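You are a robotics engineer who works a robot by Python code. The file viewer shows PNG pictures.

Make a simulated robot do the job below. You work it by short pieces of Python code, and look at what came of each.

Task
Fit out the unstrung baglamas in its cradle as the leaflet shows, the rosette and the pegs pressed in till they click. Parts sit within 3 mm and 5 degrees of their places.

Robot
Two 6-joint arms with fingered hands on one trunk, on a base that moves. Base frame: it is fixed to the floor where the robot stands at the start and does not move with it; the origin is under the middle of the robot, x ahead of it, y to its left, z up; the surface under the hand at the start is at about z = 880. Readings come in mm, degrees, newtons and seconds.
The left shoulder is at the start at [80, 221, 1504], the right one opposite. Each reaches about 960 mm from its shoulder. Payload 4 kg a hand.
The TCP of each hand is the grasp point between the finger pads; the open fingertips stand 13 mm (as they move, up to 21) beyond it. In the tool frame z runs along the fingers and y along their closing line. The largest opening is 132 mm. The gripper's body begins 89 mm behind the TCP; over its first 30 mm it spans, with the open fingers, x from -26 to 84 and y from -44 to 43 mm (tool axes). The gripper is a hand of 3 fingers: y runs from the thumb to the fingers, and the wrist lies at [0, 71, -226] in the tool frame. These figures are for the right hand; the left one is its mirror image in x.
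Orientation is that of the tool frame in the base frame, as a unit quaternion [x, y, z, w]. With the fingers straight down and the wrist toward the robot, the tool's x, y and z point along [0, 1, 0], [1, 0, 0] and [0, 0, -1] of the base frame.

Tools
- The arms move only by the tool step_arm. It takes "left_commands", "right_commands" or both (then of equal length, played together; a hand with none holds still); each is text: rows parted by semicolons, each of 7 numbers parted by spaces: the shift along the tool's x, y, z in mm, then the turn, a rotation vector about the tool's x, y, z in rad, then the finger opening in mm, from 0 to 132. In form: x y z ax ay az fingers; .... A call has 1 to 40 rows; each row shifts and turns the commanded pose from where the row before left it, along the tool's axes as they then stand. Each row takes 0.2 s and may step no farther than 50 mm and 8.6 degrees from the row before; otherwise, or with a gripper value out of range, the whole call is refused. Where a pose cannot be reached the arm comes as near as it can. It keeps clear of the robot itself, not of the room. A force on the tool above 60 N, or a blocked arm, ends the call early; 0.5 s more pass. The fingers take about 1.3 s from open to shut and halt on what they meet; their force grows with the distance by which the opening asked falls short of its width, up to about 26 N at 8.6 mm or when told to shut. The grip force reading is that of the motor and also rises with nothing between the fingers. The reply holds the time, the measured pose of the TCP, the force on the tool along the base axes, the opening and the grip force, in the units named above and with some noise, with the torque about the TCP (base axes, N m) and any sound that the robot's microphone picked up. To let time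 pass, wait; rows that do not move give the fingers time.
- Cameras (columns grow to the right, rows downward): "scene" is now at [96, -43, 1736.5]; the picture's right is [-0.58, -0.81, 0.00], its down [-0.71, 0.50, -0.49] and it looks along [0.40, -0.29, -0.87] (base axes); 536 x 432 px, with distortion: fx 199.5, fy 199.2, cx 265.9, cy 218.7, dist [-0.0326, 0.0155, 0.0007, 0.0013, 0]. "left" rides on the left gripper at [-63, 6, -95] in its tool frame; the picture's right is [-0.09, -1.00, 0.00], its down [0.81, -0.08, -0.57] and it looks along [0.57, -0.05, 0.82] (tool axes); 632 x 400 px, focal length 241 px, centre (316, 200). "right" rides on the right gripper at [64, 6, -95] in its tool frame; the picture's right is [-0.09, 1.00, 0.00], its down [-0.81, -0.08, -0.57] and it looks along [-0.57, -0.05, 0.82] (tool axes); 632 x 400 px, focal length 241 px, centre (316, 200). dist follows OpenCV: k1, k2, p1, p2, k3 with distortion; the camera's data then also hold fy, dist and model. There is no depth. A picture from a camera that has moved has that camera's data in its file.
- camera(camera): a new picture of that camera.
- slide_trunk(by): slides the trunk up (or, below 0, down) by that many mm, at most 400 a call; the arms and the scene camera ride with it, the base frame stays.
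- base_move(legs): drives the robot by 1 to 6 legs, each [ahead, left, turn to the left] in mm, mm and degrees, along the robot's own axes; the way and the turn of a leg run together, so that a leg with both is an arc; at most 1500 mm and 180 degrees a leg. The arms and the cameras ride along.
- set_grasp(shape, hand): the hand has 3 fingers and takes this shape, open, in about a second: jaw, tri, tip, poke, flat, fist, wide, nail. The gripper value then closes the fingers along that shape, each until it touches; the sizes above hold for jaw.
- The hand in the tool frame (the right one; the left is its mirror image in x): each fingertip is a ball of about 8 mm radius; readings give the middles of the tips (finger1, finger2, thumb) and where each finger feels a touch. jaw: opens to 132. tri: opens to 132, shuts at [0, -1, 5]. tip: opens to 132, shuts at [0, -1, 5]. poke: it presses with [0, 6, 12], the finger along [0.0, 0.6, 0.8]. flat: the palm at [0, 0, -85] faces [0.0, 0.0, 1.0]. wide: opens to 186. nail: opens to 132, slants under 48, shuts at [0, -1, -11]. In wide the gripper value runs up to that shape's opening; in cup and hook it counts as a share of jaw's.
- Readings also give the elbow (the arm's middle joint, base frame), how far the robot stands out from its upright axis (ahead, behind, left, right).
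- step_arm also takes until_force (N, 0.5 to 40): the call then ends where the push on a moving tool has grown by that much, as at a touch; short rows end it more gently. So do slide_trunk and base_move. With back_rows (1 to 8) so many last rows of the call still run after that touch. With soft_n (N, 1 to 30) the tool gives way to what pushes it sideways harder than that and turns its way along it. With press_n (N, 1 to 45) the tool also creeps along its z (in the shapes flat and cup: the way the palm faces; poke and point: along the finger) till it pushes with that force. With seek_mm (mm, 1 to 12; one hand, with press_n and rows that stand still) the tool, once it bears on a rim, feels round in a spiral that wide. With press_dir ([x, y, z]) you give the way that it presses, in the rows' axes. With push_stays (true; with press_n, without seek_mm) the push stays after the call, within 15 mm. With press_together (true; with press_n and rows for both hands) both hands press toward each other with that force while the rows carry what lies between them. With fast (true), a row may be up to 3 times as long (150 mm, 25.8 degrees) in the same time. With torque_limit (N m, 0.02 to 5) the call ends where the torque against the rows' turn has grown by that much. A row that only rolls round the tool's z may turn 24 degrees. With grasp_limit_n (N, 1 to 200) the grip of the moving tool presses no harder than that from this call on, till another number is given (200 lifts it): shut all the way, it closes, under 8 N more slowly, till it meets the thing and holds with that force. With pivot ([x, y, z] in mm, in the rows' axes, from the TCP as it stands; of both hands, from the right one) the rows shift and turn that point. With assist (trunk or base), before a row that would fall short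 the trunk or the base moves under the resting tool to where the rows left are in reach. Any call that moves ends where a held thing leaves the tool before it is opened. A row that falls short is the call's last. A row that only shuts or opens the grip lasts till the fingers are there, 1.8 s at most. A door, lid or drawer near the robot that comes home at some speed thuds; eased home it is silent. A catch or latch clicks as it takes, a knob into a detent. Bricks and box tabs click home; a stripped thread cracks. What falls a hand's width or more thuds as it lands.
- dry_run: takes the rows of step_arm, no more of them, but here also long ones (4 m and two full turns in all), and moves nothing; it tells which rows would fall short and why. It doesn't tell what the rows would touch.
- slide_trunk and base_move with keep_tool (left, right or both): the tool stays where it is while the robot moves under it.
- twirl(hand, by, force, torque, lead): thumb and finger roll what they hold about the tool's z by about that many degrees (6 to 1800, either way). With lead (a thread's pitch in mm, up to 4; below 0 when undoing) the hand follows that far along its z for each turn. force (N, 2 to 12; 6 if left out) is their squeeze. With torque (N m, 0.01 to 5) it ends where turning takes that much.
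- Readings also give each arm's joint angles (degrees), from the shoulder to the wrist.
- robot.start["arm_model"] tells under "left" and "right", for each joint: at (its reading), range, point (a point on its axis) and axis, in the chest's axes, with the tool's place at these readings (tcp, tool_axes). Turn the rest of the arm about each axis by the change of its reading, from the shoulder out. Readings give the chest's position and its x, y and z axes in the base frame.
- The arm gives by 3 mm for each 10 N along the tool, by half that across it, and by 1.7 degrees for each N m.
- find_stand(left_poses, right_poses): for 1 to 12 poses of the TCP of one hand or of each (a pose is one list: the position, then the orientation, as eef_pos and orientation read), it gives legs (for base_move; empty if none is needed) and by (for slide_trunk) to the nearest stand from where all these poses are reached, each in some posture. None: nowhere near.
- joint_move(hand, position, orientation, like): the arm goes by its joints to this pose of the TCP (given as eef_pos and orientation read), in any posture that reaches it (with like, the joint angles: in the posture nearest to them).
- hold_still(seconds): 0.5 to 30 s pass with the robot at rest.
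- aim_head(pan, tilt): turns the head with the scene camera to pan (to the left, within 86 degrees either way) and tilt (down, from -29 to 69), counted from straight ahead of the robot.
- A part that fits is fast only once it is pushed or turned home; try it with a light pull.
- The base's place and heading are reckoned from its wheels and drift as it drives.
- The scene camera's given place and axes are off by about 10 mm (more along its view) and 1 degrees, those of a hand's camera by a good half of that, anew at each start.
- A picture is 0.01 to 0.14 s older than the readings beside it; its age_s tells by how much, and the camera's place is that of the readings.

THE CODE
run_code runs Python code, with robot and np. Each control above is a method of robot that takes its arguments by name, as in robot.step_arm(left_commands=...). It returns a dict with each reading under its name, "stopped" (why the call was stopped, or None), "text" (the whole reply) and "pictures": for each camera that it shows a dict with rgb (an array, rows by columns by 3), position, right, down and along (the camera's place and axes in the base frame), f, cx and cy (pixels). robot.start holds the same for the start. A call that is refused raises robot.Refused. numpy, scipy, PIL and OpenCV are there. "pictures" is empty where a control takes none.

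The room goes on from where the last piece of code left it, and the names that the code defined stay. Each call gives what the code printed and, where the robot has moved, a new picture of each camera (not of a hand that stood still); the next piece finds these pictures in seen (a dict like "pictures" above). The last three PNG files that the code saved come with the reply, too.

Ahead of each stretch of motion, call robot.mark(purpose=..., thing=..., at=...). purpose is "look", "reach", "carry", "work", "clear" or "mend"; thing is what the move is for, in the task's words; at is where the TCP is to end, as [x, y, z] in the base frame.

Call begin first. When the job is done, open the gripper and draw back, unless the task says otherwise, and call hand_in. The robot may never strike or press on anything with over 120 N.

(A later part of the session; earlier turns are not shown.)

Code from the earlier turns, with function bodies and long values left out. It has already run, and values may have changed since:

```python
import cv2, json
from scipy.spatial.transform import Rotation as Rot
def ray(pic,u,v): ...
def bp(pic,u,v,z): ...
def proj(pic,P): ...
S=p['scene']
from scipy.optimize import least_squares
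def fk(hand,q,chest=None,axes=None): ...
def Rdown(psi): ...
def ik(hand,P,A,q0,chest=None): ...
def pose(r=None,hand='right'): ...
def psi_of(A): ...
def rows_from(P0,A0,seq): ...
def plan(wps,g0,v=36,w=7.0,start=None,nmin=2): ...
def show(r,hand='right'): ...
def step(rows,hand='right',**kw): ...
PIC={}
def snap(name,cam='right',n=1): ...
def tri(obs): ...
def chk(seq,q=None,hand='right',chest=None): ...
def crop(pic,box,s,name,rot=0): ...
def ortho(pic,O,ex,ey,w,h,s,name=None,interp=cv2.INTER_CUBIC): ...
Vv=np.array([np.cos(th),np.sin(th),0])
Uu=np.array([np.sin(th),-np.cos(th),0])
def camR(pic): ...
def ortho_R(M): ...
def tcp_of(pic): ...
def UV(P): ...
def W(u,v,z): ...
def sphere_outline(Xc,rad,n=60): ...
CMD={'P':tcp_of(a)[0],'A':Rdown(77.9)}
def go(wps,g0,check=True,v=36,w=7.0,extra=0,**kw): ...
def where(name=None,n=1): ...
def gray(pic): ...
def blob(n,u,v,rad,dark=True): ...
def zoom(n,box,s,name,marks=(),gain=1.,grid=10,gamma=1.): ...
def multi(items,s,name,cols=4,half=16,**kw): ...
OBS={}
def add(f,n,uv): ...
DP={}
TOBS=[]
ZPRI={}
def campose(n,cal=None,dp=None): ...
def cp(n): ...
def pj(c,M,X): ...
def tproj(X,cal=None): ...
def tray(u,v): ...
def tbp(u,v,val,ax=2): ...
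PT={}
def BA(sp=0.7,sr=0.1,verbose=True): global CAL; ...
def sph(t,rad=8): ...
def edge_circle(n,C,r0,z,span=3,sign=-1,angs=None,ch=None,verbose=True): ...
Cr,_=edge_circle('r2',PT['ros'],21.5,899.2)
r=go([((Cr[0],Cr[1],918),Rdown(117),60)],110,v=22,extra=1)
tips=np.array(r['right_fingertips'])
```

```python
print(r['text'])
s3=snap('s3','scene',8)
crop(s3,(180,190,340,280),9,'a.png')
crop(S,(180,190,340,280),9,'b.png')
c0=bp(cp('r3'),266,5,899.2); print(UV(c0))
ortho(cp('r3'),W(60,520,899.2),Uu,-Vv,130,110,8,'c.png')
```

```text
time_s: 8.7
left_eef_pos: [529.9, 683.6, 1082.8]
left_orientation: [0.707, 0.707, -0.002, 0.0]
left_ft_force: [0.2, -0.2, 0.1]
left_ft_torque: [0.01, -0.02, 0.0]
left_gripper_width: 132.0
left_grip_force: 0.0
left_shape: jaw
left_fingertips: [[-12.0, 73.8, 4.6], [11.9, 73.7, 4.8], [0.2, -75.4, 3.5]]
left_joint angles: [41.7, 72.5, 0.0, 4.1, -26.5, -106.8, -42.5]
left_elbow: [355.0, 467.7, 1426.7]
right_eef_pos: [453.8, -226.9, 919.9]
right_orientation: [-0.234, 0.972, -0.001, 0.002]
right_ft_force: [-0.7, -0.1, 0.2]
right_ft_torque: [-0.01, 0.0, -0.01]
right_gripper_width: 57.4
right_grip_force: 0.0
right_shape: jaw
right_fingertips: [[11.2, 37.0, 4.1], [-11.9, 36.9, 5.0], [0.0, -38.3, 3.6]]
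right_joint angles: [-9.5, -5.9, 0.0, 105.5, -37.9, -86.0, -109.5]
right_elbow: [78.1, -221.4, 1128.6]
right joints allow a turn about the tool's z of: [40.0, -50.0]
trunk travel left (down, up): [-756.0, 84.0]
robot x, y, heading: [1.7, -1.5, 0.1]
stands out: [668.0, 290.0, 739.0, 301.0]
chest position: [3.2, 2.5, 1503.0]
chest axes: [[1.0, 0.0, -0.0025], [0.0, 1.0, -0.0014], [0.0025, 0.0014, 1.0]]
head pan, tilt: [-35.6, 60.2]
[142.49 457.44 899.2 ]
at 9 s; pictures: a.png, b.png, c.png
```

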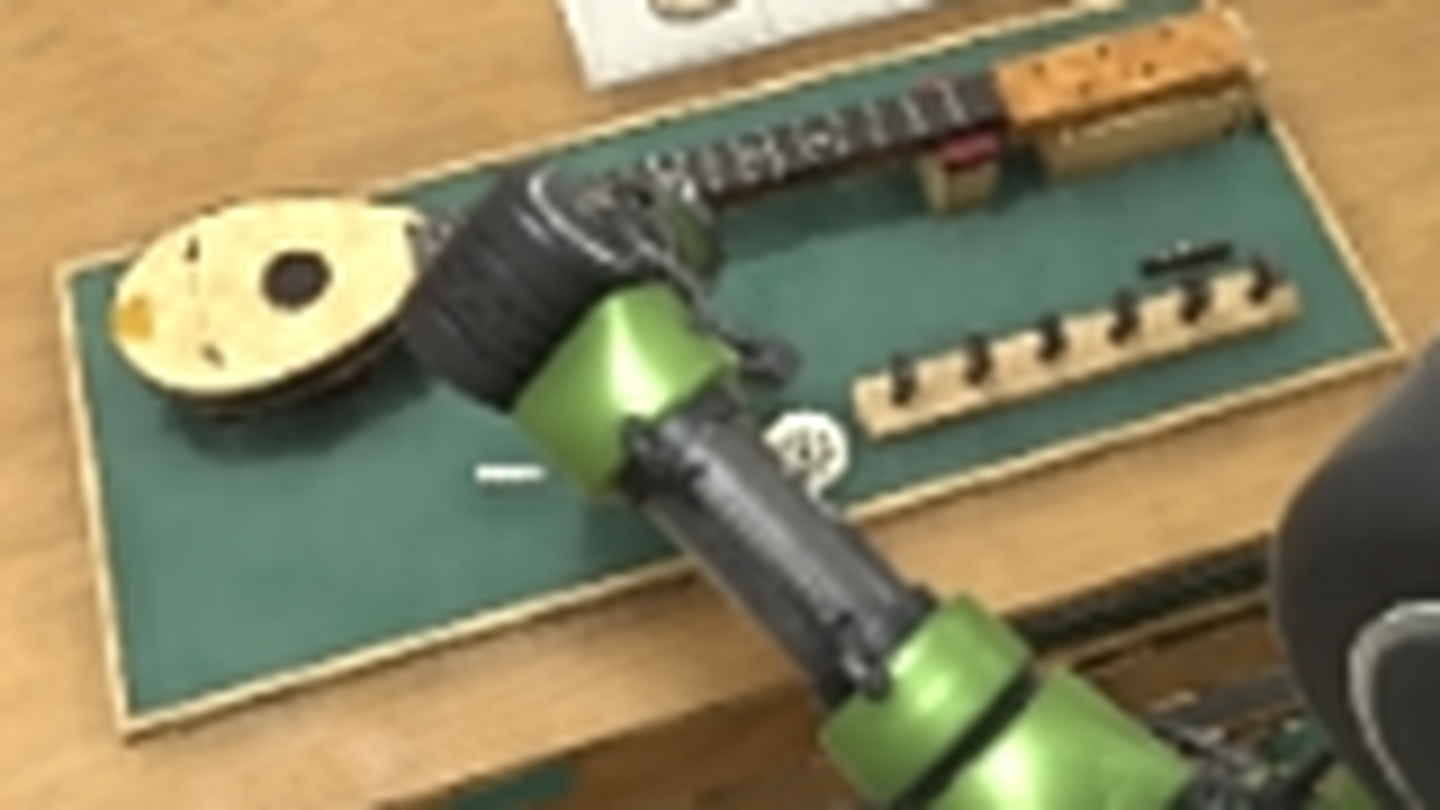

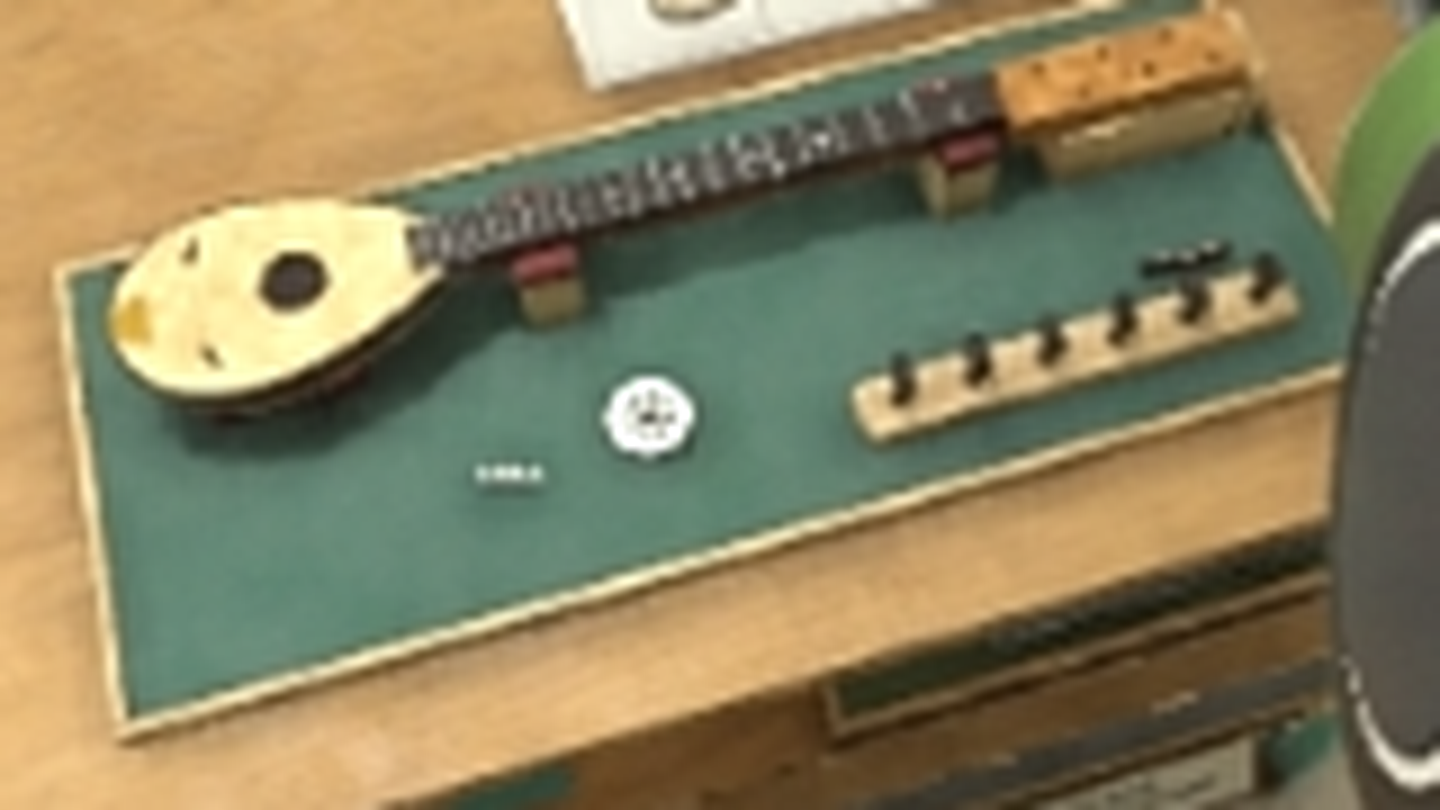

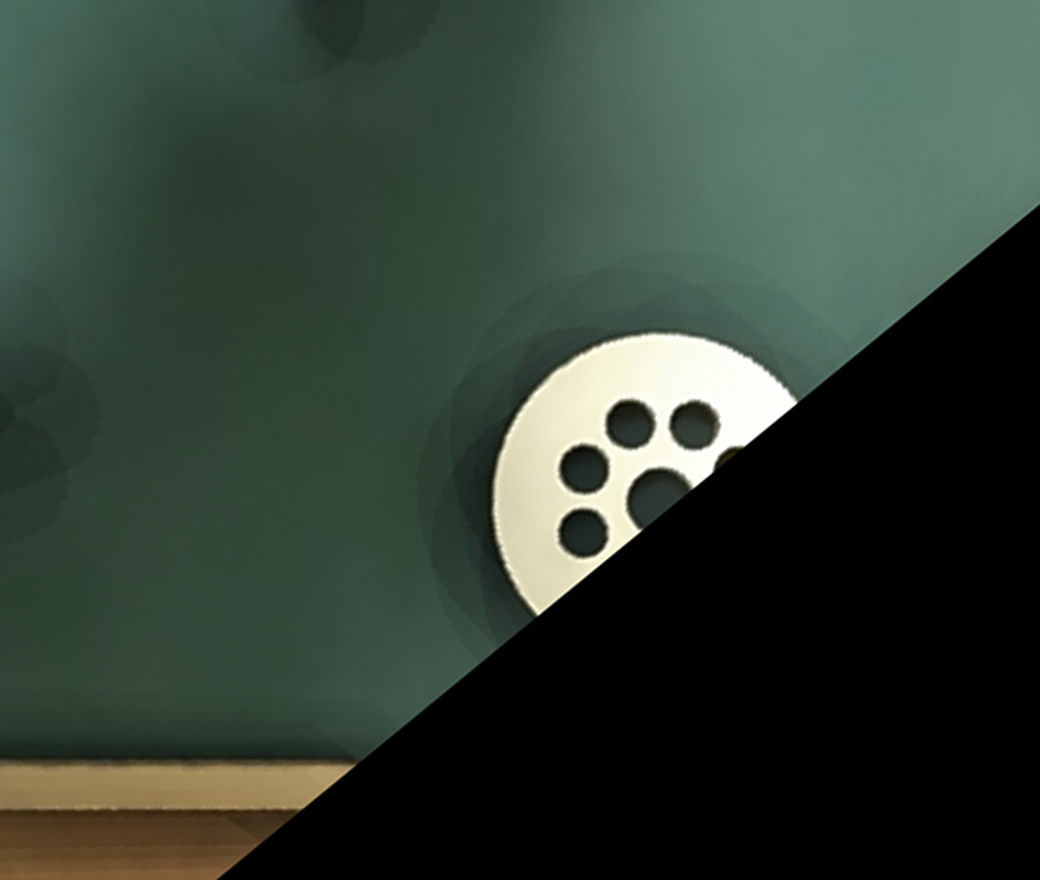

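```python
add('supB','r3',(283.3,243.3)); add('dotC','r3',blob('r3',21.5,290.5,9,False)); add('dot3','r3',blob('r3',137.5,327,7,False))
multi([('r3',283.3,243.3),('r3',271,314),('r3',37,323.5),('r3',625,292)],12,'a.png')
ortho(cp('r3'),W(-240,500,890.7),Uu,-Vv,80,90,10,'b.png')
ortho(cp('r1'),W(430,540,890.7),Uu,-Vv,60,90,10,'c.png')
```

```text
at 9 s; pictures: a.png, b.png, c.png
```

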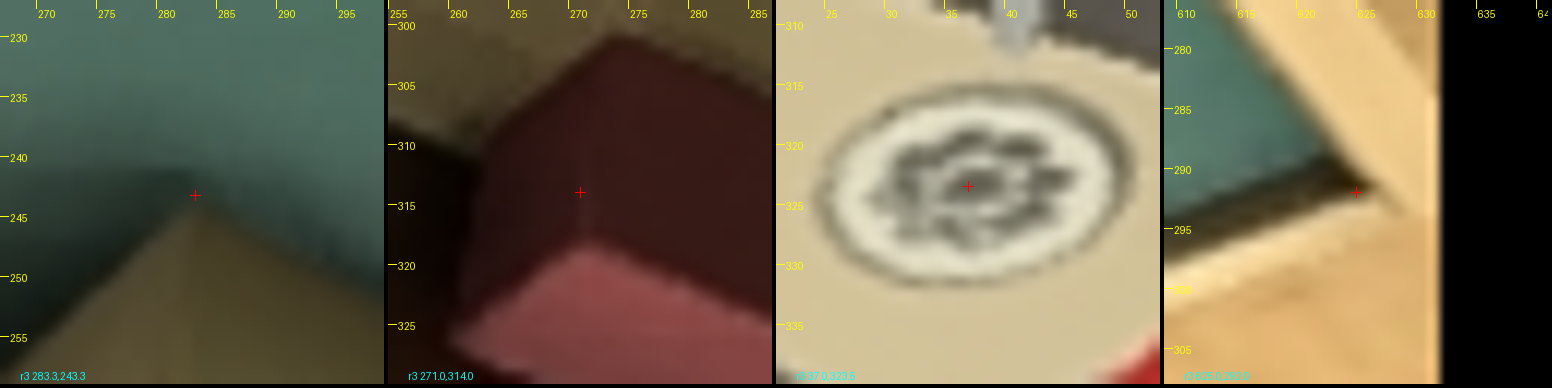

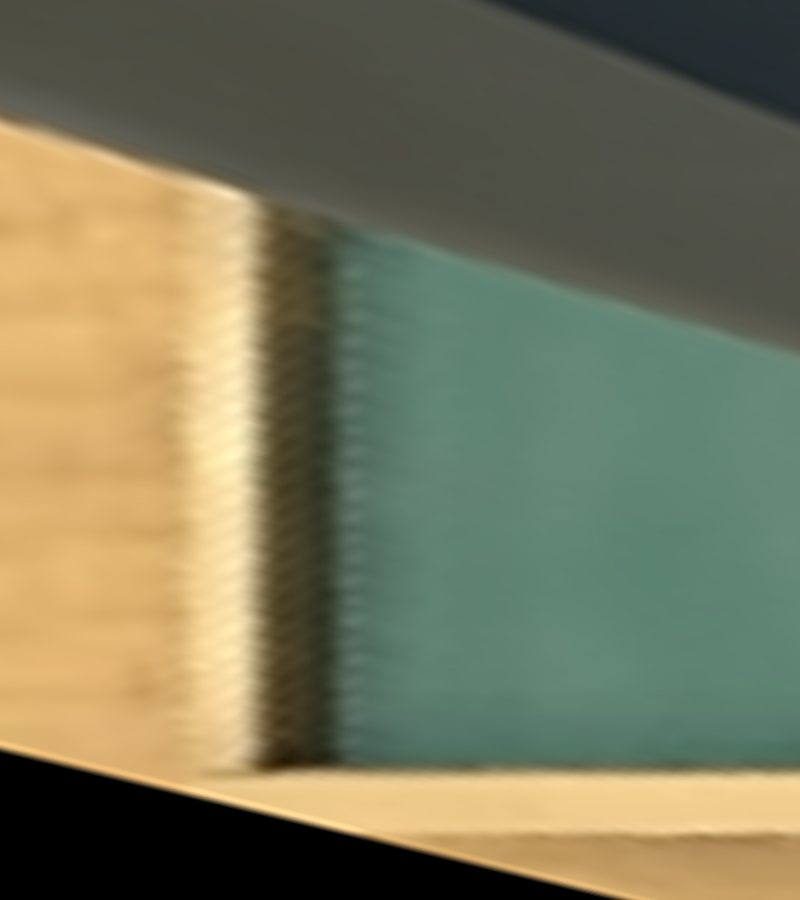

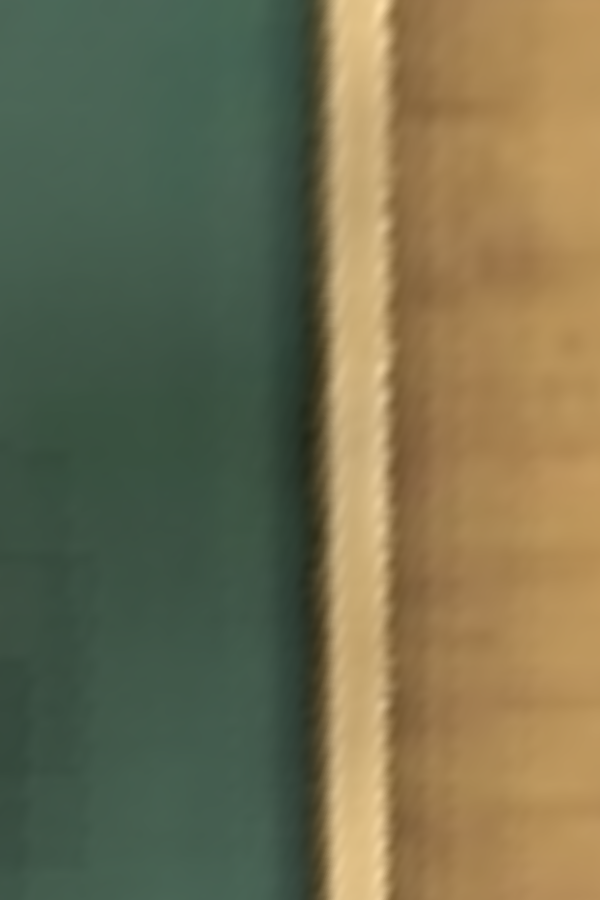

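```python
add('padA','r3',(271.7,318.0)); add('lros','r3',(37.3,323.4))
TOBS+= [(tips[0],(400,163.5),3),(tips[1],(395,200.5),3),(tips[2],(258.5,194),3)]
BA()
Cr,_=edge_circle('r3',bp(cp('r3'),266,5,PT['ros'][2]),21.3,PT['ros'][2],angs=np.arange(50,215,3))
robot.mark(purpose='reach',thing='rosette',at=[Cr[0],Cr[1],906])
off=CMD['P']-tcp_of(PIC['r3'])[0]
mid=(CMD['P']+Cr)/2; mid[2]=932
r=go([(mid,Rdown(130),57),(np.r_[Cr[:2]+off[:2],917],Rdown(140),54)],60,v=22,extra=1)
b=where('r4',6)
tips=np.array(r['right_fingertips'])
zoom('r4',(200,100,460,290),6,'a.png',[sph(t) for t in tips],gain=1.2,grid=20)
```

```text
cal [ 5.96 -5.37 -8.72] [ 0.26 -0.05  0.27] sd [1.08 0.77 1.27] [0.19 0.27 0.18] cost 221.69027480917134
  dp r0 [ 0.14  0.15 -0.16] [-0.01 -0.01 -0.04]
  dp r1 [-0.2  -0.07  0.26] [-0.01  0.04  0.03]
  dp r2 [-0.54  0.28 -0.14] [-0.   -0.02 -0.03]
  dp r3 [ 0.61 -0.37  0.04] [ 0.02 -0.    0.02]
   ros [ 73.4  500.98 900.4 ] sd [1.35 1.05 2.13] res [0.1, 0.1]
   dot3 [110.68 647.63 943.2 ] sd [3.64 1.37 2.37] res [42.5, 1.0]
   rackFL [177.13 482.5  908.8 ] sd [0.93 0.82 1.89] res [0.1, 0.1]
   lros [172.88 744.79 922.49] sd [2.19 1.12 2.17] res [0.1, 0.3, 0.2]
   lT [207.55 725.2  888.71] sd [2.19 1.17 2.3 ] res [0.1, 0.0]
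   supB [ 56.87 570.94 891.23] sd [1.8  1.01 2.15] res [0.3, 0.3, 0.3]
   padA [ 56.99 570.27 949.82] sd [1.69 0.96 1.83] res [0.1, 0.4, 0.3]
   hdNR [433.11 576.97 960.48] sd [0.79 0.81 2.2 ] res [0.2, 0.2]
   hdFR [433.25 616.71 961.22] sd [0.84 0.82 2.3 ] res [0.2, 0.2]
   matFR [466.96 686.75 893.95] sd [1.12 1.11 3.26] res [0.2, 0.2]
   stopN [445.97 573.42 949.59] sd [0.8  0.83 2.29] res [0.2, 0.2]
   dotB [196.14 597.68 963.04] sd [1.31 0.83 1.79] res [0.1, 0.0]
   dotC [160.61 598.05 962.91] sd [1.72 1.15 1.8 ] res [0.3, 0.2]
   fret5N [205.93 583.37 963.21] sd [1.23 0.83 1.77] res [0.3, 0.2]
   fret5F [205.5  611.45 963.13] sd [1.35 0.86 1.81] res [0.1, 0.0]
r3 circle [142.96 457.9  900.4 ] r 21.05 rms 0.04
min [  -8.49  -18.46    0.    106.41  -37.07  -84.67 -139.36] max [   3.18   -6.37    0.    116.02  -24.98  -65.81 -112.55] end [   3.18  -18.46    0.    115.99  -24.98  -65.81 -139.36]
t 10.7 P [ 392.  -278.6  918.8] psi 140.2 z [   0.3   -0.1 -100. ] F [-0.6, -0.6, -0.2] T [-0.01, 0.01, 0.0] w 54.4 gf 0.1 stop None
   q [3.2, -19.4, 0.0, 117.0, -24.8, -65.5, -139.4] tips [[12.0, 35.5, 4.4], [-12.0, 34.3, 4.3], [0.1, -36.3, 4.2]]
   extra {"right joints allow a turn about the tool's z of": [70.0, -20.0]}
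cam-TCP [ 391.7  -276.72  917.64] UV [142.14 458.04 917.64] psi 140.24 z [   0.16    0.14 -100.  ] | cmd-err [-1.49  1.61  0.64]
at 11 s; pictures: scene, right, a.png
```

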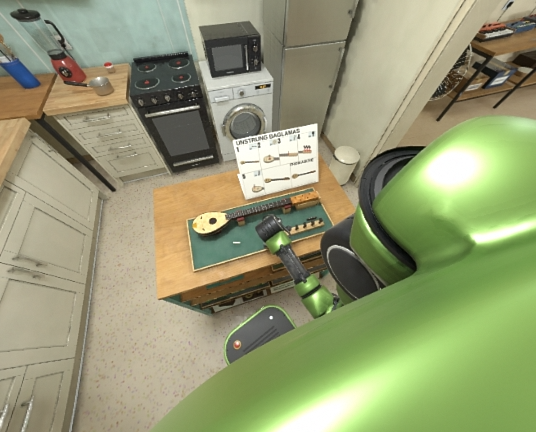

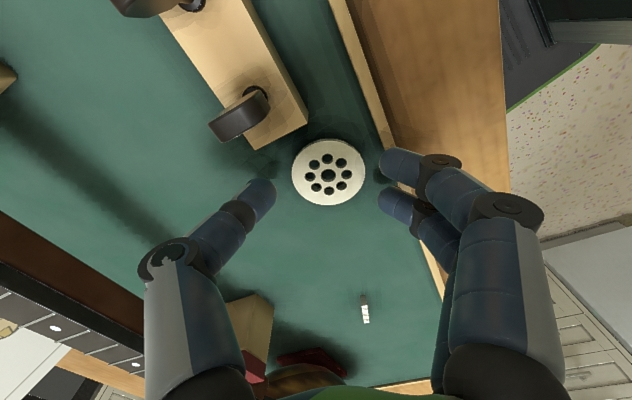

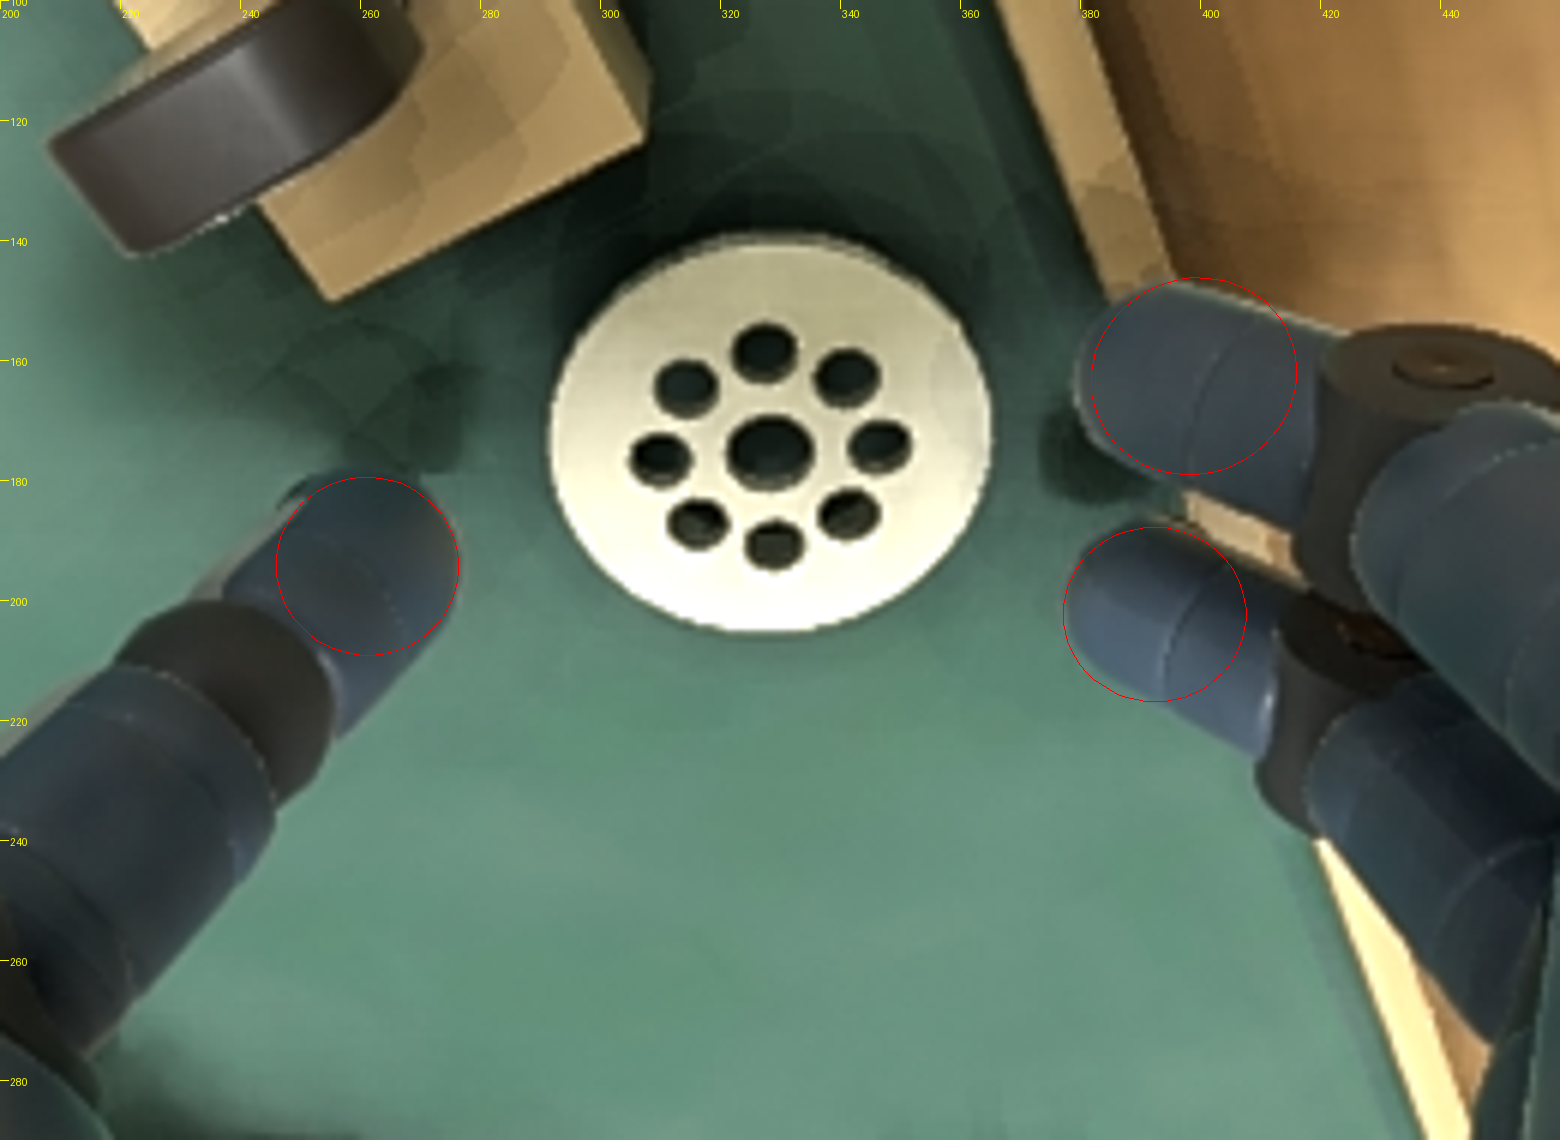

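```python
OBS['dotD']={'r3':OBS['dot3'].pop('r3')}
add('rackFL','r4',(255.3,150.3))
add('ros2','r4',blob('r4',328.3,175.3,9.5))
c3=pj(*campose('r3'),Cr)[0]; add('ros2','r3',c3)
print(UV(bp(cp('r4'),*blob('r4',55,328,9,False),963)),UV(bp(cp('r4'),*blob('r4',136,363,7,False),963)),UV(bp(cp('r3'),*OBS['dotD']['r3'],963)),UV(bp(cp('r2'),*OBS['dot3']['r2'],963)))
multi([('r4',*pj(*campose('r4'),PT['supB'])[0]),('r4',*pj(*campose('r4'),PT['padA'])[0]),('r4',364,310),('r2',393,191)],9,'a.png',half=20)
zoom('r4',(140,0,320,160),7,'b.png',gain=1.5)
```

```text
[159.93 597.15 963.  ] [115.51 595.69 963.  ] [114.04 598.19 963.  ] [ 88.1  598.12 963.  ]
at 11 s; pictures: a.png, b.png
```

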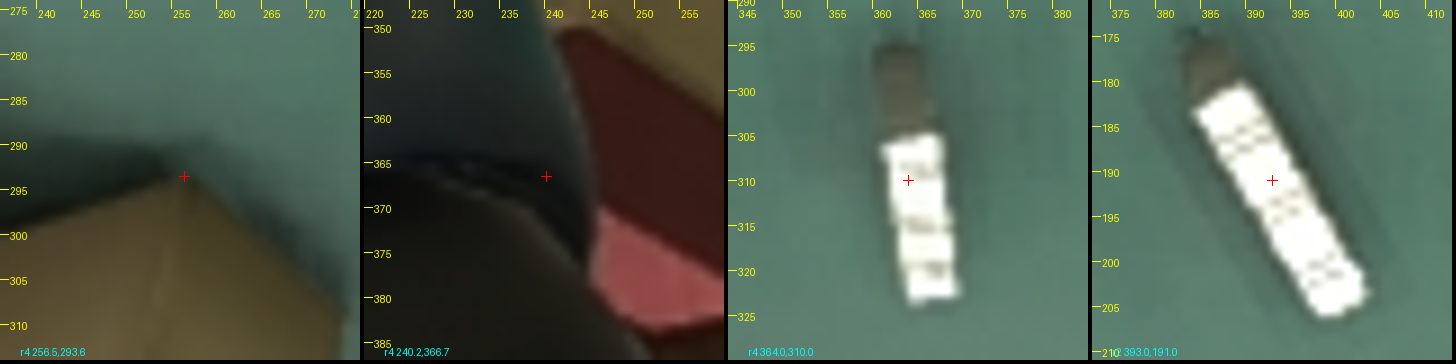

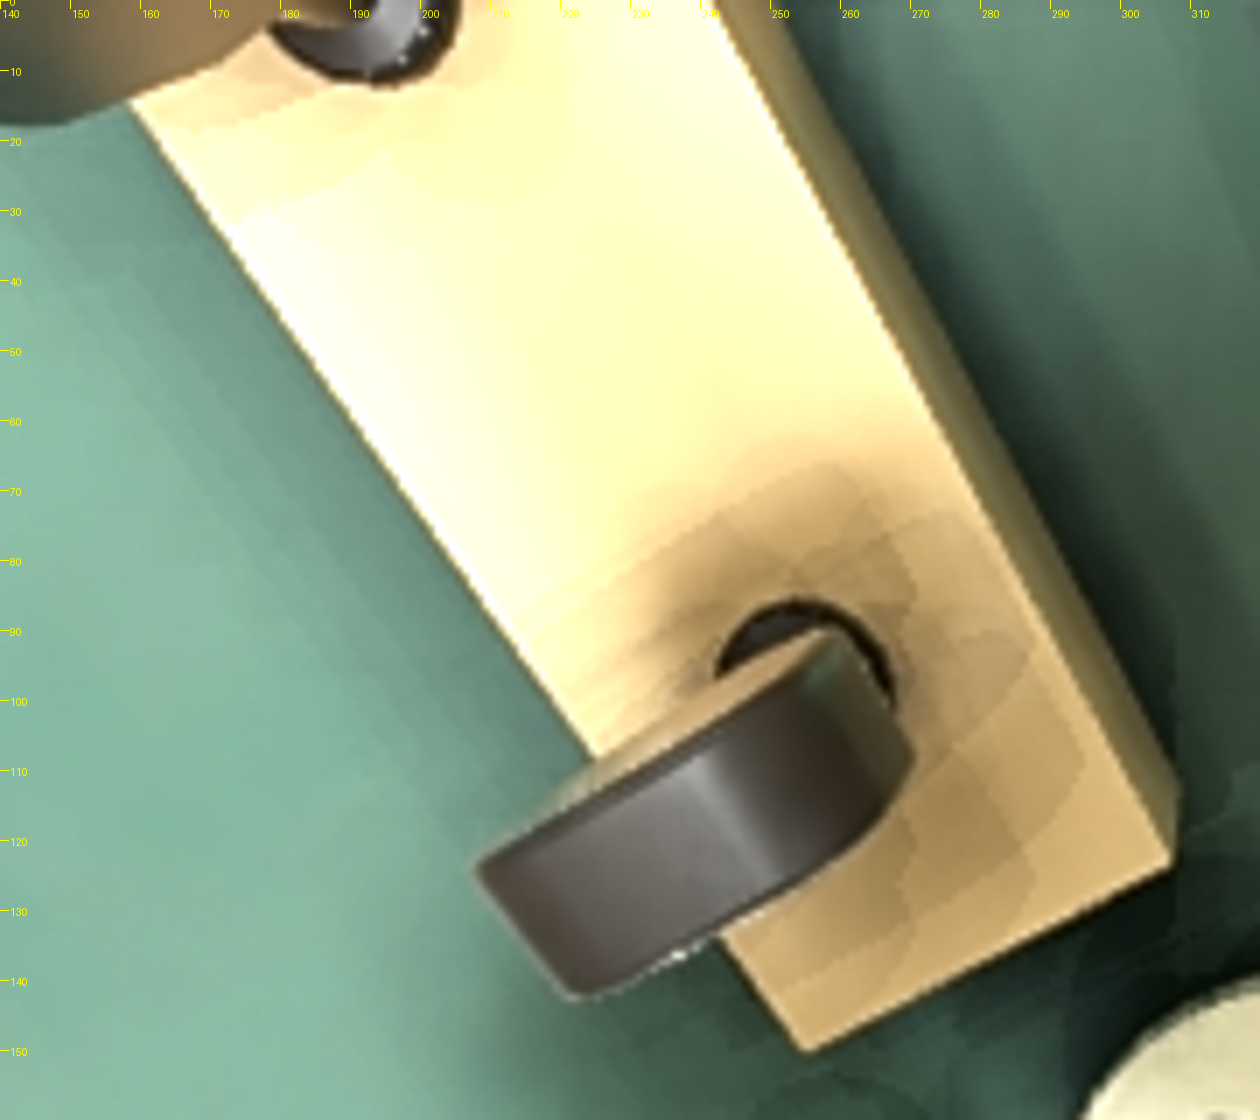

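```python
add('dotC','r4',blob('r4',55,328,9,False)); add('supB','r4',(256.4,293.0))
add('nutA','r2',(386.9,181.4)); add('nutA','r4',(364.3,305.3)); add('nutB','r2',(400.9,205.2)); add('nutB','r4',(366.9,323.3))
add('rackNL','r4',(307.5,123.3)); add('rackNL','r1',(488.3,37.0))
BA()
z=PT['ros2'][2]
Cr,_=edge_circle('r4',PT['ros2'],21.1,z,angs=np.arange(100,300,3))
def tcp_c(n):
    P,A=tcp_of(PIC[n]); dp=DP.get(n,np.zeros(6)); return P+dp[:3],Rot.from_rotvec(dp[3:]).as_matrix()@A
P,A=tcp_c('r4'); print('rosette in tool',A.T@(Cr-P))
```

```text
cal [ 6.3  -5.16 -8.73] [ 0.31 -0.15  0.32] sd [0.98 0.71 1.24] [0.17 0.24 0.18] cost 10.852960220018225
  dp r0 [ 0.09  0.1  -0.14] [-0.01 -0.01 -0.03]
  dp r1 [-0.18  0.    0.09] [-0.01  0.04  0.03]
  dp r2 [-0.58  0.64 -0.11] [ 0.   -0.04 -0.02]
  dp r3 [ 0.56 -0.32  0.03] [0.01 0.02 0.01]
  dp r4 [ 0.1  -0.38  0.13] [0.01 0.   0.02]
   ros [ 72.7  501.38 899.31] sd [1.18 1.03 1.95] res [0.1, 0.1]
   rackFL [177.05 482.45 908.01] sd [0.81 0.74 1.72] res [0.6, 0.1, 0.2]
   lros [173.12 744.86 922.89] sd [2.02 1.02 2.08] res [0.1, 0.2, 0.1]
   lT [207.64 725.74 888.77] sd [2.01 1.06 2.23] res [0.0, 0.0]
   supB [ 56.43 571.75 890.49] sd [1.48 0.99 1.93] res [0.3, 0.0, 0.3, 0.4]
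   padA [ 56.61 570.79 949.52] sd [1.48 0.94 1.71] res [0.3, 0.1, 0.2]
   hdNR [433.15 576.92 960.56] sd [0.75 0.75 2.13] res [0.2, 0.2]
   hdFR [433.32 616.69 961.37] sd [0.8  0.77 2.2 ] res [0.3, 0.2]
   matFR [467.13 686.68 894.41] sd [1.07 1.09 3.04] res [0.2, 0.1]
   stopN [446.02 573.37 949.7 ] sd [0.76 0.78 2.21] res [0.2, 0.2]
   dotB [196.17 597.79 963.01] sd [1.2  0.75 1.72] res [0.1, 0.1]
   dotC [160.54 597.19 963.43] sd [1.26 0.82 1.6 ] res [0.1, 0.1, 0.0]
   fret5N [205.97 583.43 963.16] sd [1.13 0.74 1.69] res [0.2, 0.1]
   fret5F [205.55 611.56 963.15] sd [1.24 0.78 1.74] res [0.0, 0.0]
   ros2 [143.   457.63 900.1 ] sd [0.77 0.8  1.71] res [0.1, 0.1]
   nutA [ 11.6  485.75 901.91] sd [1.32 1.45 2.05] res [0.0, 0.0]
   nutB [-17.73 494.36 902.16] sd [1.51 1.7  2.17] res [0.1, 0.1]
   rackNL [176.61 452.62 906.41] sd [0.83 0.93 2.27] res [0.2, 0.5]
r4 circle [142.92 457.65 900.1 ] r 21.24 rms 0.11
rosette in tool [ 0.68  0.4  17.66]
at 11 s; pictures: none, as the robot has not moved
```

```python
def rel(rowsl,g,**kw):
    """rowsl: list of tool-frame shifts"""
    rows='; '.join(f'{d[0]:.3f} {d[1]:.3f} {d[2]:.3f} 0 0 0 {g:.1f}' for d in rowsl)
    r=step(rows,**kw); CMD['P']=CMD['P']+CMD['A']@np.sum(rowsl,0); return r
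def sync():
    P,A=tcp_of(snap('_')); print('sync',UV(P),'was',UV(CMD['P'])); CMD['P']=P
r=rel([(0.4,0.2,4),(0.2,0,4),(0,0,2),(0,0,1.5),(0,0,1)],54,until_force=2.5)
print(r['text'][r['text'].find('right_eef'):])
b=where('r5',4)
```

```text
t 12.1 P [ 391.3 -278.2  910.1] psi 140.2 z [   0.    0. -100.] F [0.6, -0.1, 1.3] T [0.01, 0.03, -0.04] w 54.6 gf 0.1 stop stopped in row 5 (right hand): the force on the tool changed by as much as was asked; the commanded pose now lies on the row's line, as far along as the tool got
   q [3.3, -19.5, 0.0, 115.7, -25.0, -64.3, -138.9] tips [[12.0, 35.5, 4.4], [-12.0, 34.3, 4.3], [0.1, -36.3, 4.2]]
   extra {'right_touch': [[12.4, 36.4, 14.1], None, None], "right joints allow a turn about the tool's z of": [80.0, -20.0], 'stopped in row 5 (right hand)': "the force on the tool changed by as much as was asked; the commanded pose now lies on the row's line, as far along as the tool got"}
right_eef_pos: [391.3, -278.2, 910.1]
right_orientation: [-0.424, 0.906, 0.0, 0.0]
right_ft_force: [0.6, -0.1, 1.3]
right_ft_torque: [0.01, 0.03, -0.04]
right_gripper_width: 54.6
right_grip_force: 0.1
right_shape: jaw
right_fingertips: [[12.0, 35.5, 4.4], [-12.0, 34.3, 4.3], [0.1, -36.3, 4.2]]
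right_touch: [[12.4, 36.4, 14.1], -, -]
right_joint angles: [3.3, -19.5, 0.0, 115.7, -25.0, -64.3, -138.9]
right_elbow: [-9.6, -216.4, 1137.1]
right joints allow a turn about the tool's z of: [80.0, -20.0]
trunk travel left (down, up): [-756.0, 84.0]
robot x, y, heading: [1.7, -1.5, 0.1]
stands out: [667.0, 290.0, 738.0, 350.0]
chest position: [2.7, 2.5, 1503.0]
chest axes: [[1.0, 0.0, -0.0021], [0.0, 1.0, -0.0014], [0.0021, 0.0014, 1.0]]
head pan, tilt: [-35.6, 60.2]
stopped in row 5 (right hand): the force on the tool changed by as much as was asked; the commanded pose now lies on the row's line, as far along as the tool got
cam-TCP [ 391.12 -278.18  909.62] UV [143.7  457.94 909.62] psi 140.21 z [   0.05    0.   -100.  ] | cmd-err [-1.52  0.49  5.12]
at 12 s; pictures: scene, right
```

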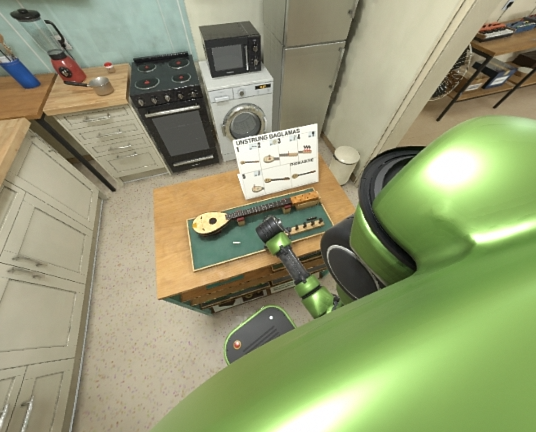

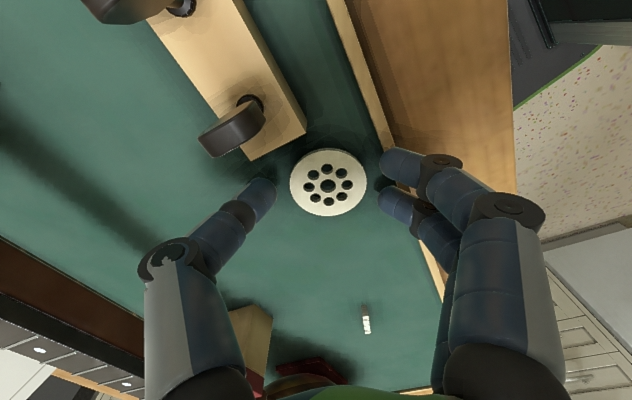

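```python
CMD['P'][2]=tcp_of(b)[0][2]
r=step('0 0 0 0 0 0 46; 0 0 0.4 0 0 0 44; 0 0 0.6 0 0 0 43; 0 0 0 0 0 0 20; 0 0 0 0 0 0 20',grasp_limit_n=10); CMD['P'][2]-=1
b=where('r6',4)
tips=np.array(r['right_fingertips'])
zoom('r6',(230,120,430,260),7,'a.png',[sph(t) for t in tips],gain=1.2,grid=20)
```

```text
t 14.3 P [ 391.2 -278.1  910.4] psi 140.3 z [   0.7   -0.1 -100. ] F [0.3, 1.1, 3.3] T [-0.04, -0.05, 0.02] w 33.5 gf 5.2 stop None
   q [3.3, -19.7, 0.0, 115.7, -25.2, -64.0, -138.8] tips [[11.9, 24.8, 4.9], [-11.7, 24.7, 5.0], [-0.2, -25.1, 4.0]]
   extra {'left_mean force': [-0.34, -0.01, -0.03], 'right_mean force': [0.34, 0.38, 2.9], 'right_touch': [[8.8, 19.8, 7.3], [-9.5, 19.7, 7.4], [0.9, -20.4, 8.7]], "right joints allow a turn about the tool's z of": [80.0, -20.0]}
cam-TCP [ 390.85 -278.31  909.22] UV [143.91 457.72 909.22] psi 140.23 z [   0.41   -0.14 -100.  ] | cmd-err [-1.8   0.36  0.6 ]
at 14 s; pictures: scene, right, a.png
```

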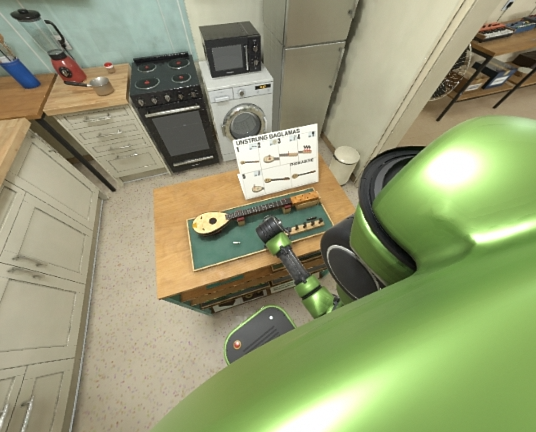

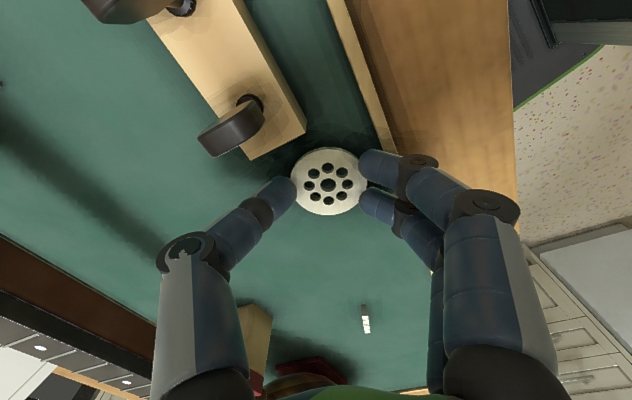

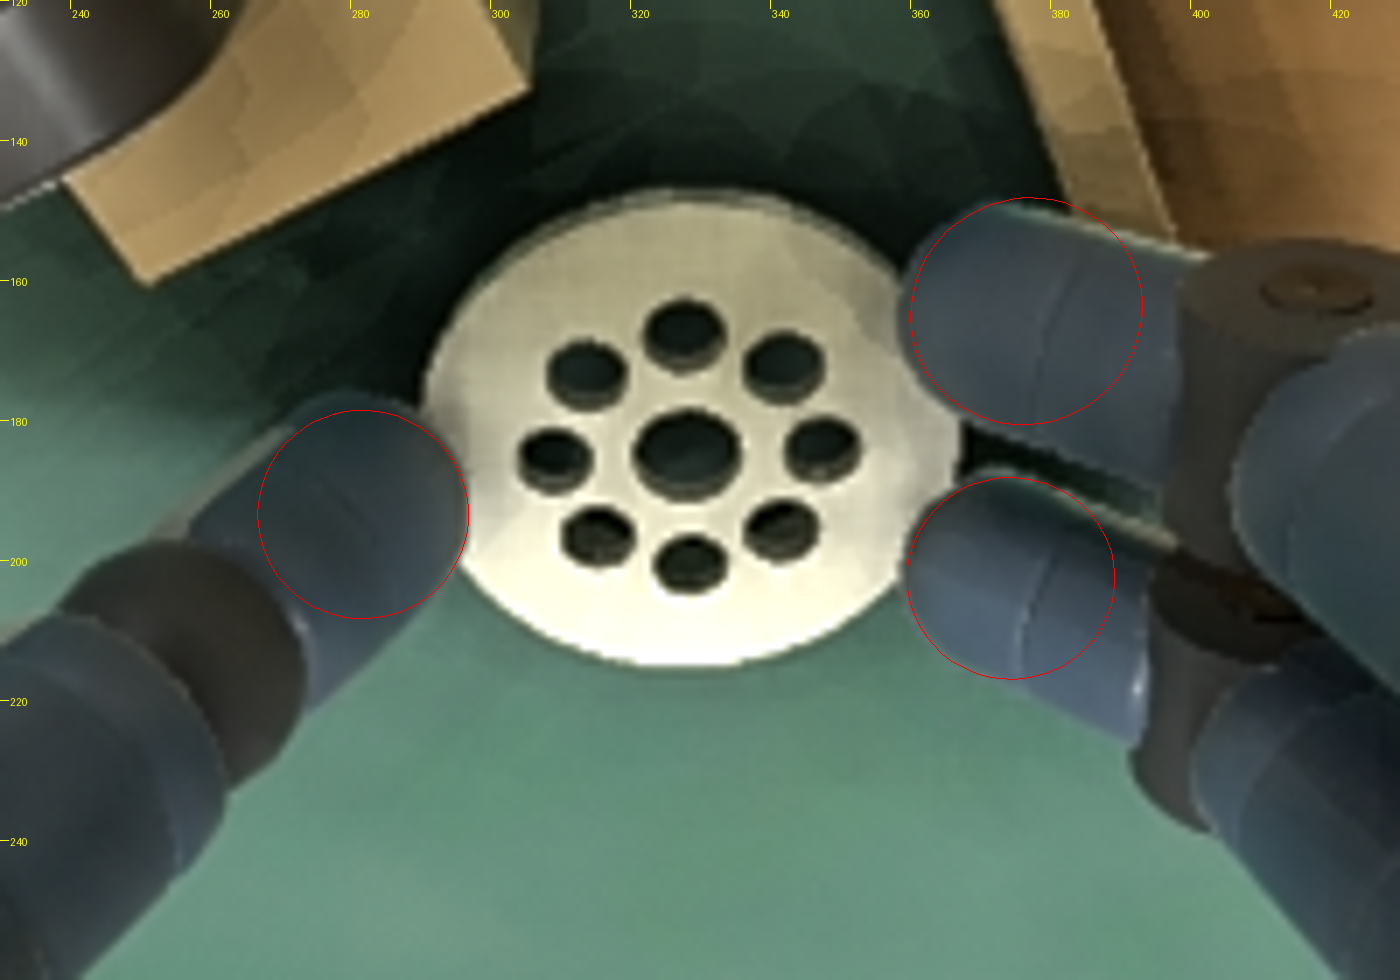

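```python
def raw(rowsl,**kw):
    rows='; '.join(' '.join(f'{x:.4f}' for x in d) for d in rowsl)
    r=step(rows,**kw)
    for d in rowsl:
        CMD['P']=CMD['P']+CMD['A']@np.array(d[:3],float); CMD['A']=CMD['A']@Rot.from_rotvec(d[3:6]).as_matrix()
    return r
r=raw([(0,-1.5,0,0,0,0,42),(0,0,0.9,-0.02,0,0,42),(0,0,0,0,0,0,42),(0,0.7,0,0,0,0,36),(0,0,0,0,0,0,20),(0,0,0,0,0,0,20)],grasp_limit_n=10)
b=where('r7',4)
tips=np.array(r['right_fingertips'])
zoom('r7',(230,120,430,260),7,'a.png',[sph(t) for t in tips],gain=1.2,grid=20)
```

```text
t 16.4 P [ 393.2 -280.5  908.6] psi 140.2 z [  -1.1    0.6 -100. ] F [-0.6, 0.3, 1.5] T [0.04, -0.02, -0.02] w 35.8 gf 9.6 stop None
   q [3.8, -18.8, 0.0, 115.0, -24.3, -64.8, -139.7] tips [[11.4, 24.7, 4.9], [-11.7, 24.7, 5.0], [-0.7, -25.7, 2.5]]
   extra {'left_mean force': [0.13, 0.18, -0.19], 'right_mean force': [-0.14, -0.02, 0.79], 'right_touch': [[8.9, 19.8, 7.2], [-8.7, 20.0, 7.0], [1.2, -20.2, 5.6]], "right joints allow a turn about the tool's z of": [80.0, -20.0]}
cam-TCP [ 392.37 -279.29  908.26] UV [144.37 459.47 908.26] psi 140.25 z [ -1.02   0.7  -99.99] | cmd-err [-0.89 -0.1   0.52]
at 16 s; pictures: scene, a.png
```

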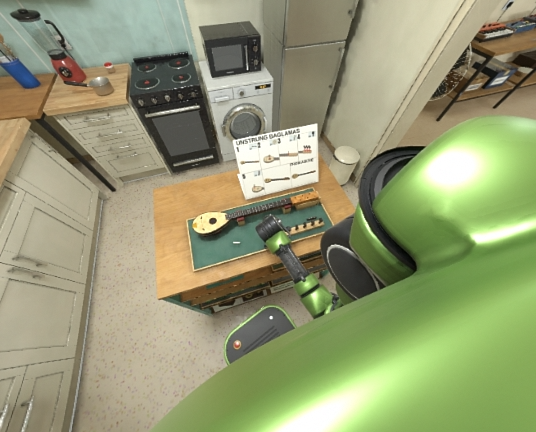

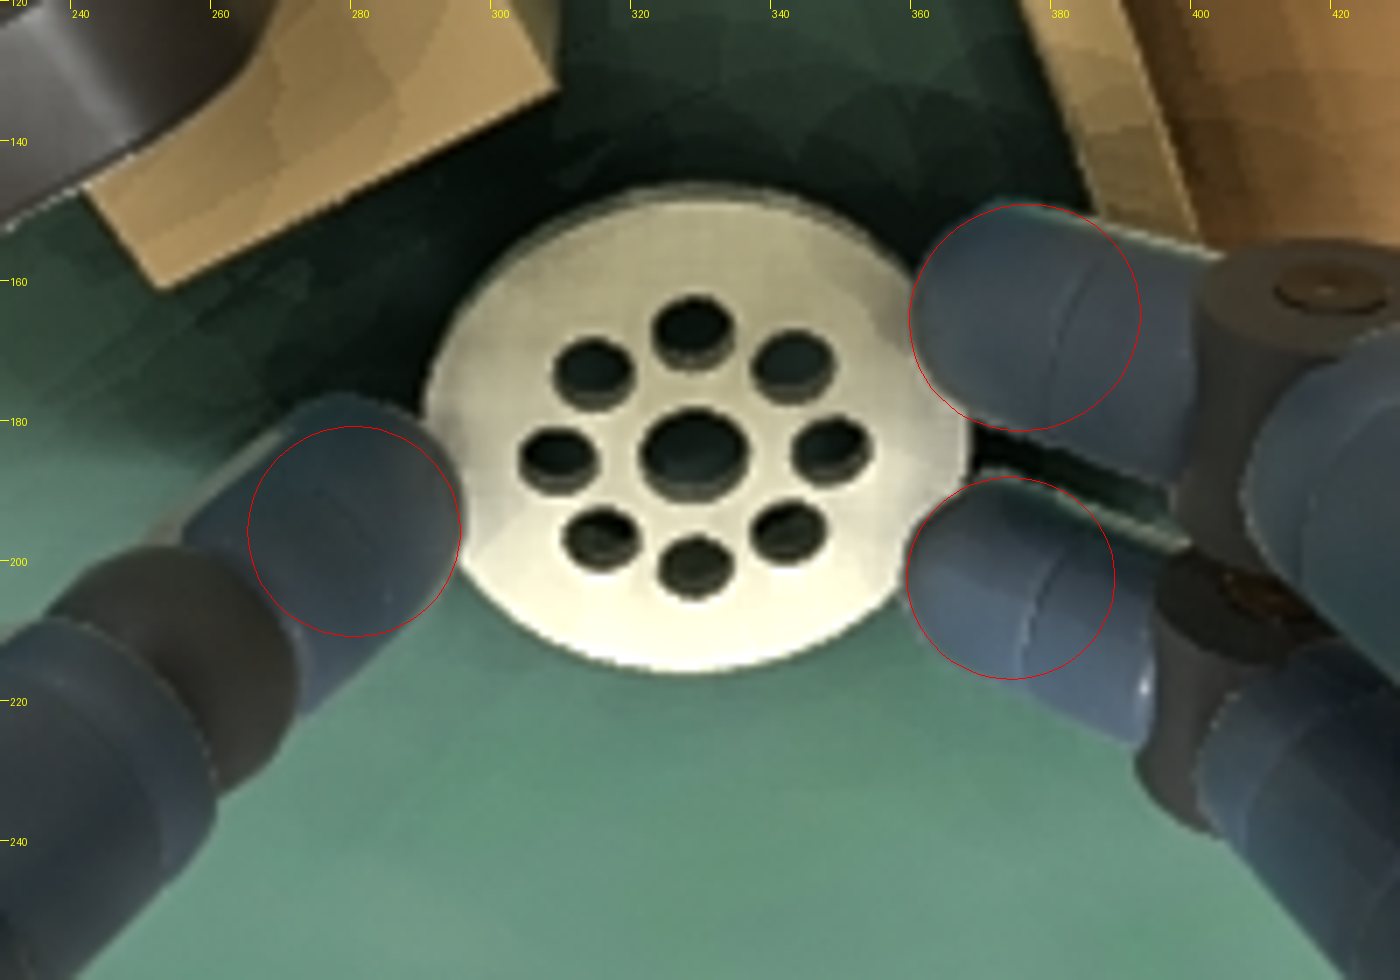

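```python
ZPRI['supB']=(892.5,0.8); ZPRI['ros2']=(901.7,0.8)
TOBS.append((np.array([0.3,0.5,6.6]),blob('r7',329,185,10),1.5))
BA(verbose=False)
for f in('dotB','dotC','hdNR','hdFR','ros2','nutA','nutB'): print(f,UV(PT[f]))
for z in (959,962):
    c0=bp(cp('r2'),376.5,334.5,z); Ch,_=edge_circle('r2',c0,17.6,z,sign=1)
TILT=Rdown(140).T@CMD['A']
off=CMD['P']-tcp_of(PIC['r7'])[0]
P=CMD['P']
tgt=np.r_[Ch[:2],1032]
robot.mark(purpose='carry',thing='rosette',at=[Ch[0],Ch[1],972])
r=go([(P+[0,0,18],CMD['A'],20),(P+[12,12,75],CMD['A'],20),(P*.4+tgt*.6+[0,0,45],CMD['A'],20),(tgt,CMD['A'],20)],20,v=30,extra=1)
b=where('r8',8)
tips=np.array(r['right_fingertips'])
zoom('r8',(210,70,450,270),6,'a.png',gain=1.,grid=20)
```

```text
cal [ 6.67 -5.19 -9.83] [ 0.34 -0.19  0.3 ] sd [0.79 0.61 0.73] [0.16 0.22 0.17] cost 11.491501070865983
dotB [196.34 597.32 964.51]
dotC [160.8  596.74 964.9 ]
hdNR [433.07 576.77 961.84]
hdFR [433.22 616.54 962.68]
ros2 [143.33 457.5  901.62]
nutA [ 12.29 485.47 903.56]
nutB [-16.93 494.03 903.85]
r2 circle [-86.38 601.41 959.  ] r 18.09 rms 0.24
r2 circle [-81.16 597.47 962.  ] r 17.64 rms 0.24
min [ -18.31  -17.88    0.     93.48  -32.26  -90.82 -142.9 ] max [   3.91   19.14    0.    124.36  -23.23  -66.81 -128.23] end [ -18.31   19.14    0.     93.48  -32.26  -89.74 -128.23]
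t 19.6 P [ 591.4 -107.  1032.3] psi 140.2 z [  -1.6    1.5 -100. ] F [-0.3, 0.0, 0.4] T [-0.03, 0.02, 0.01] w 26.9 gf 9.8 stop None
   q [-18.5, 18.3, 0.0, 95.2, -32.1, -90.2, -128.5] tips [[11.4, 21.1, 4.8], [-11.6, 21.0, 4.9], [-0.4, -20.9, 4.0]]
   extra {'right_touch': [[9.3, 15.9, 6.0], [-8.4, 16.7, 6.1], [2.0, -22.4, 13.3]], "right joints allow a turn about the tool's z of": [40.0, -40.0]}
cam-TCP [ 592.6  -106.85 1030.89] UV [ -81.5   596.61 1030.89] psi 140.25 z [ -1.41   1.58 -99.98] | cmd-err [-0.71  0.58 -1.11]
at 20 s; pictures: scene, right, a.png
```

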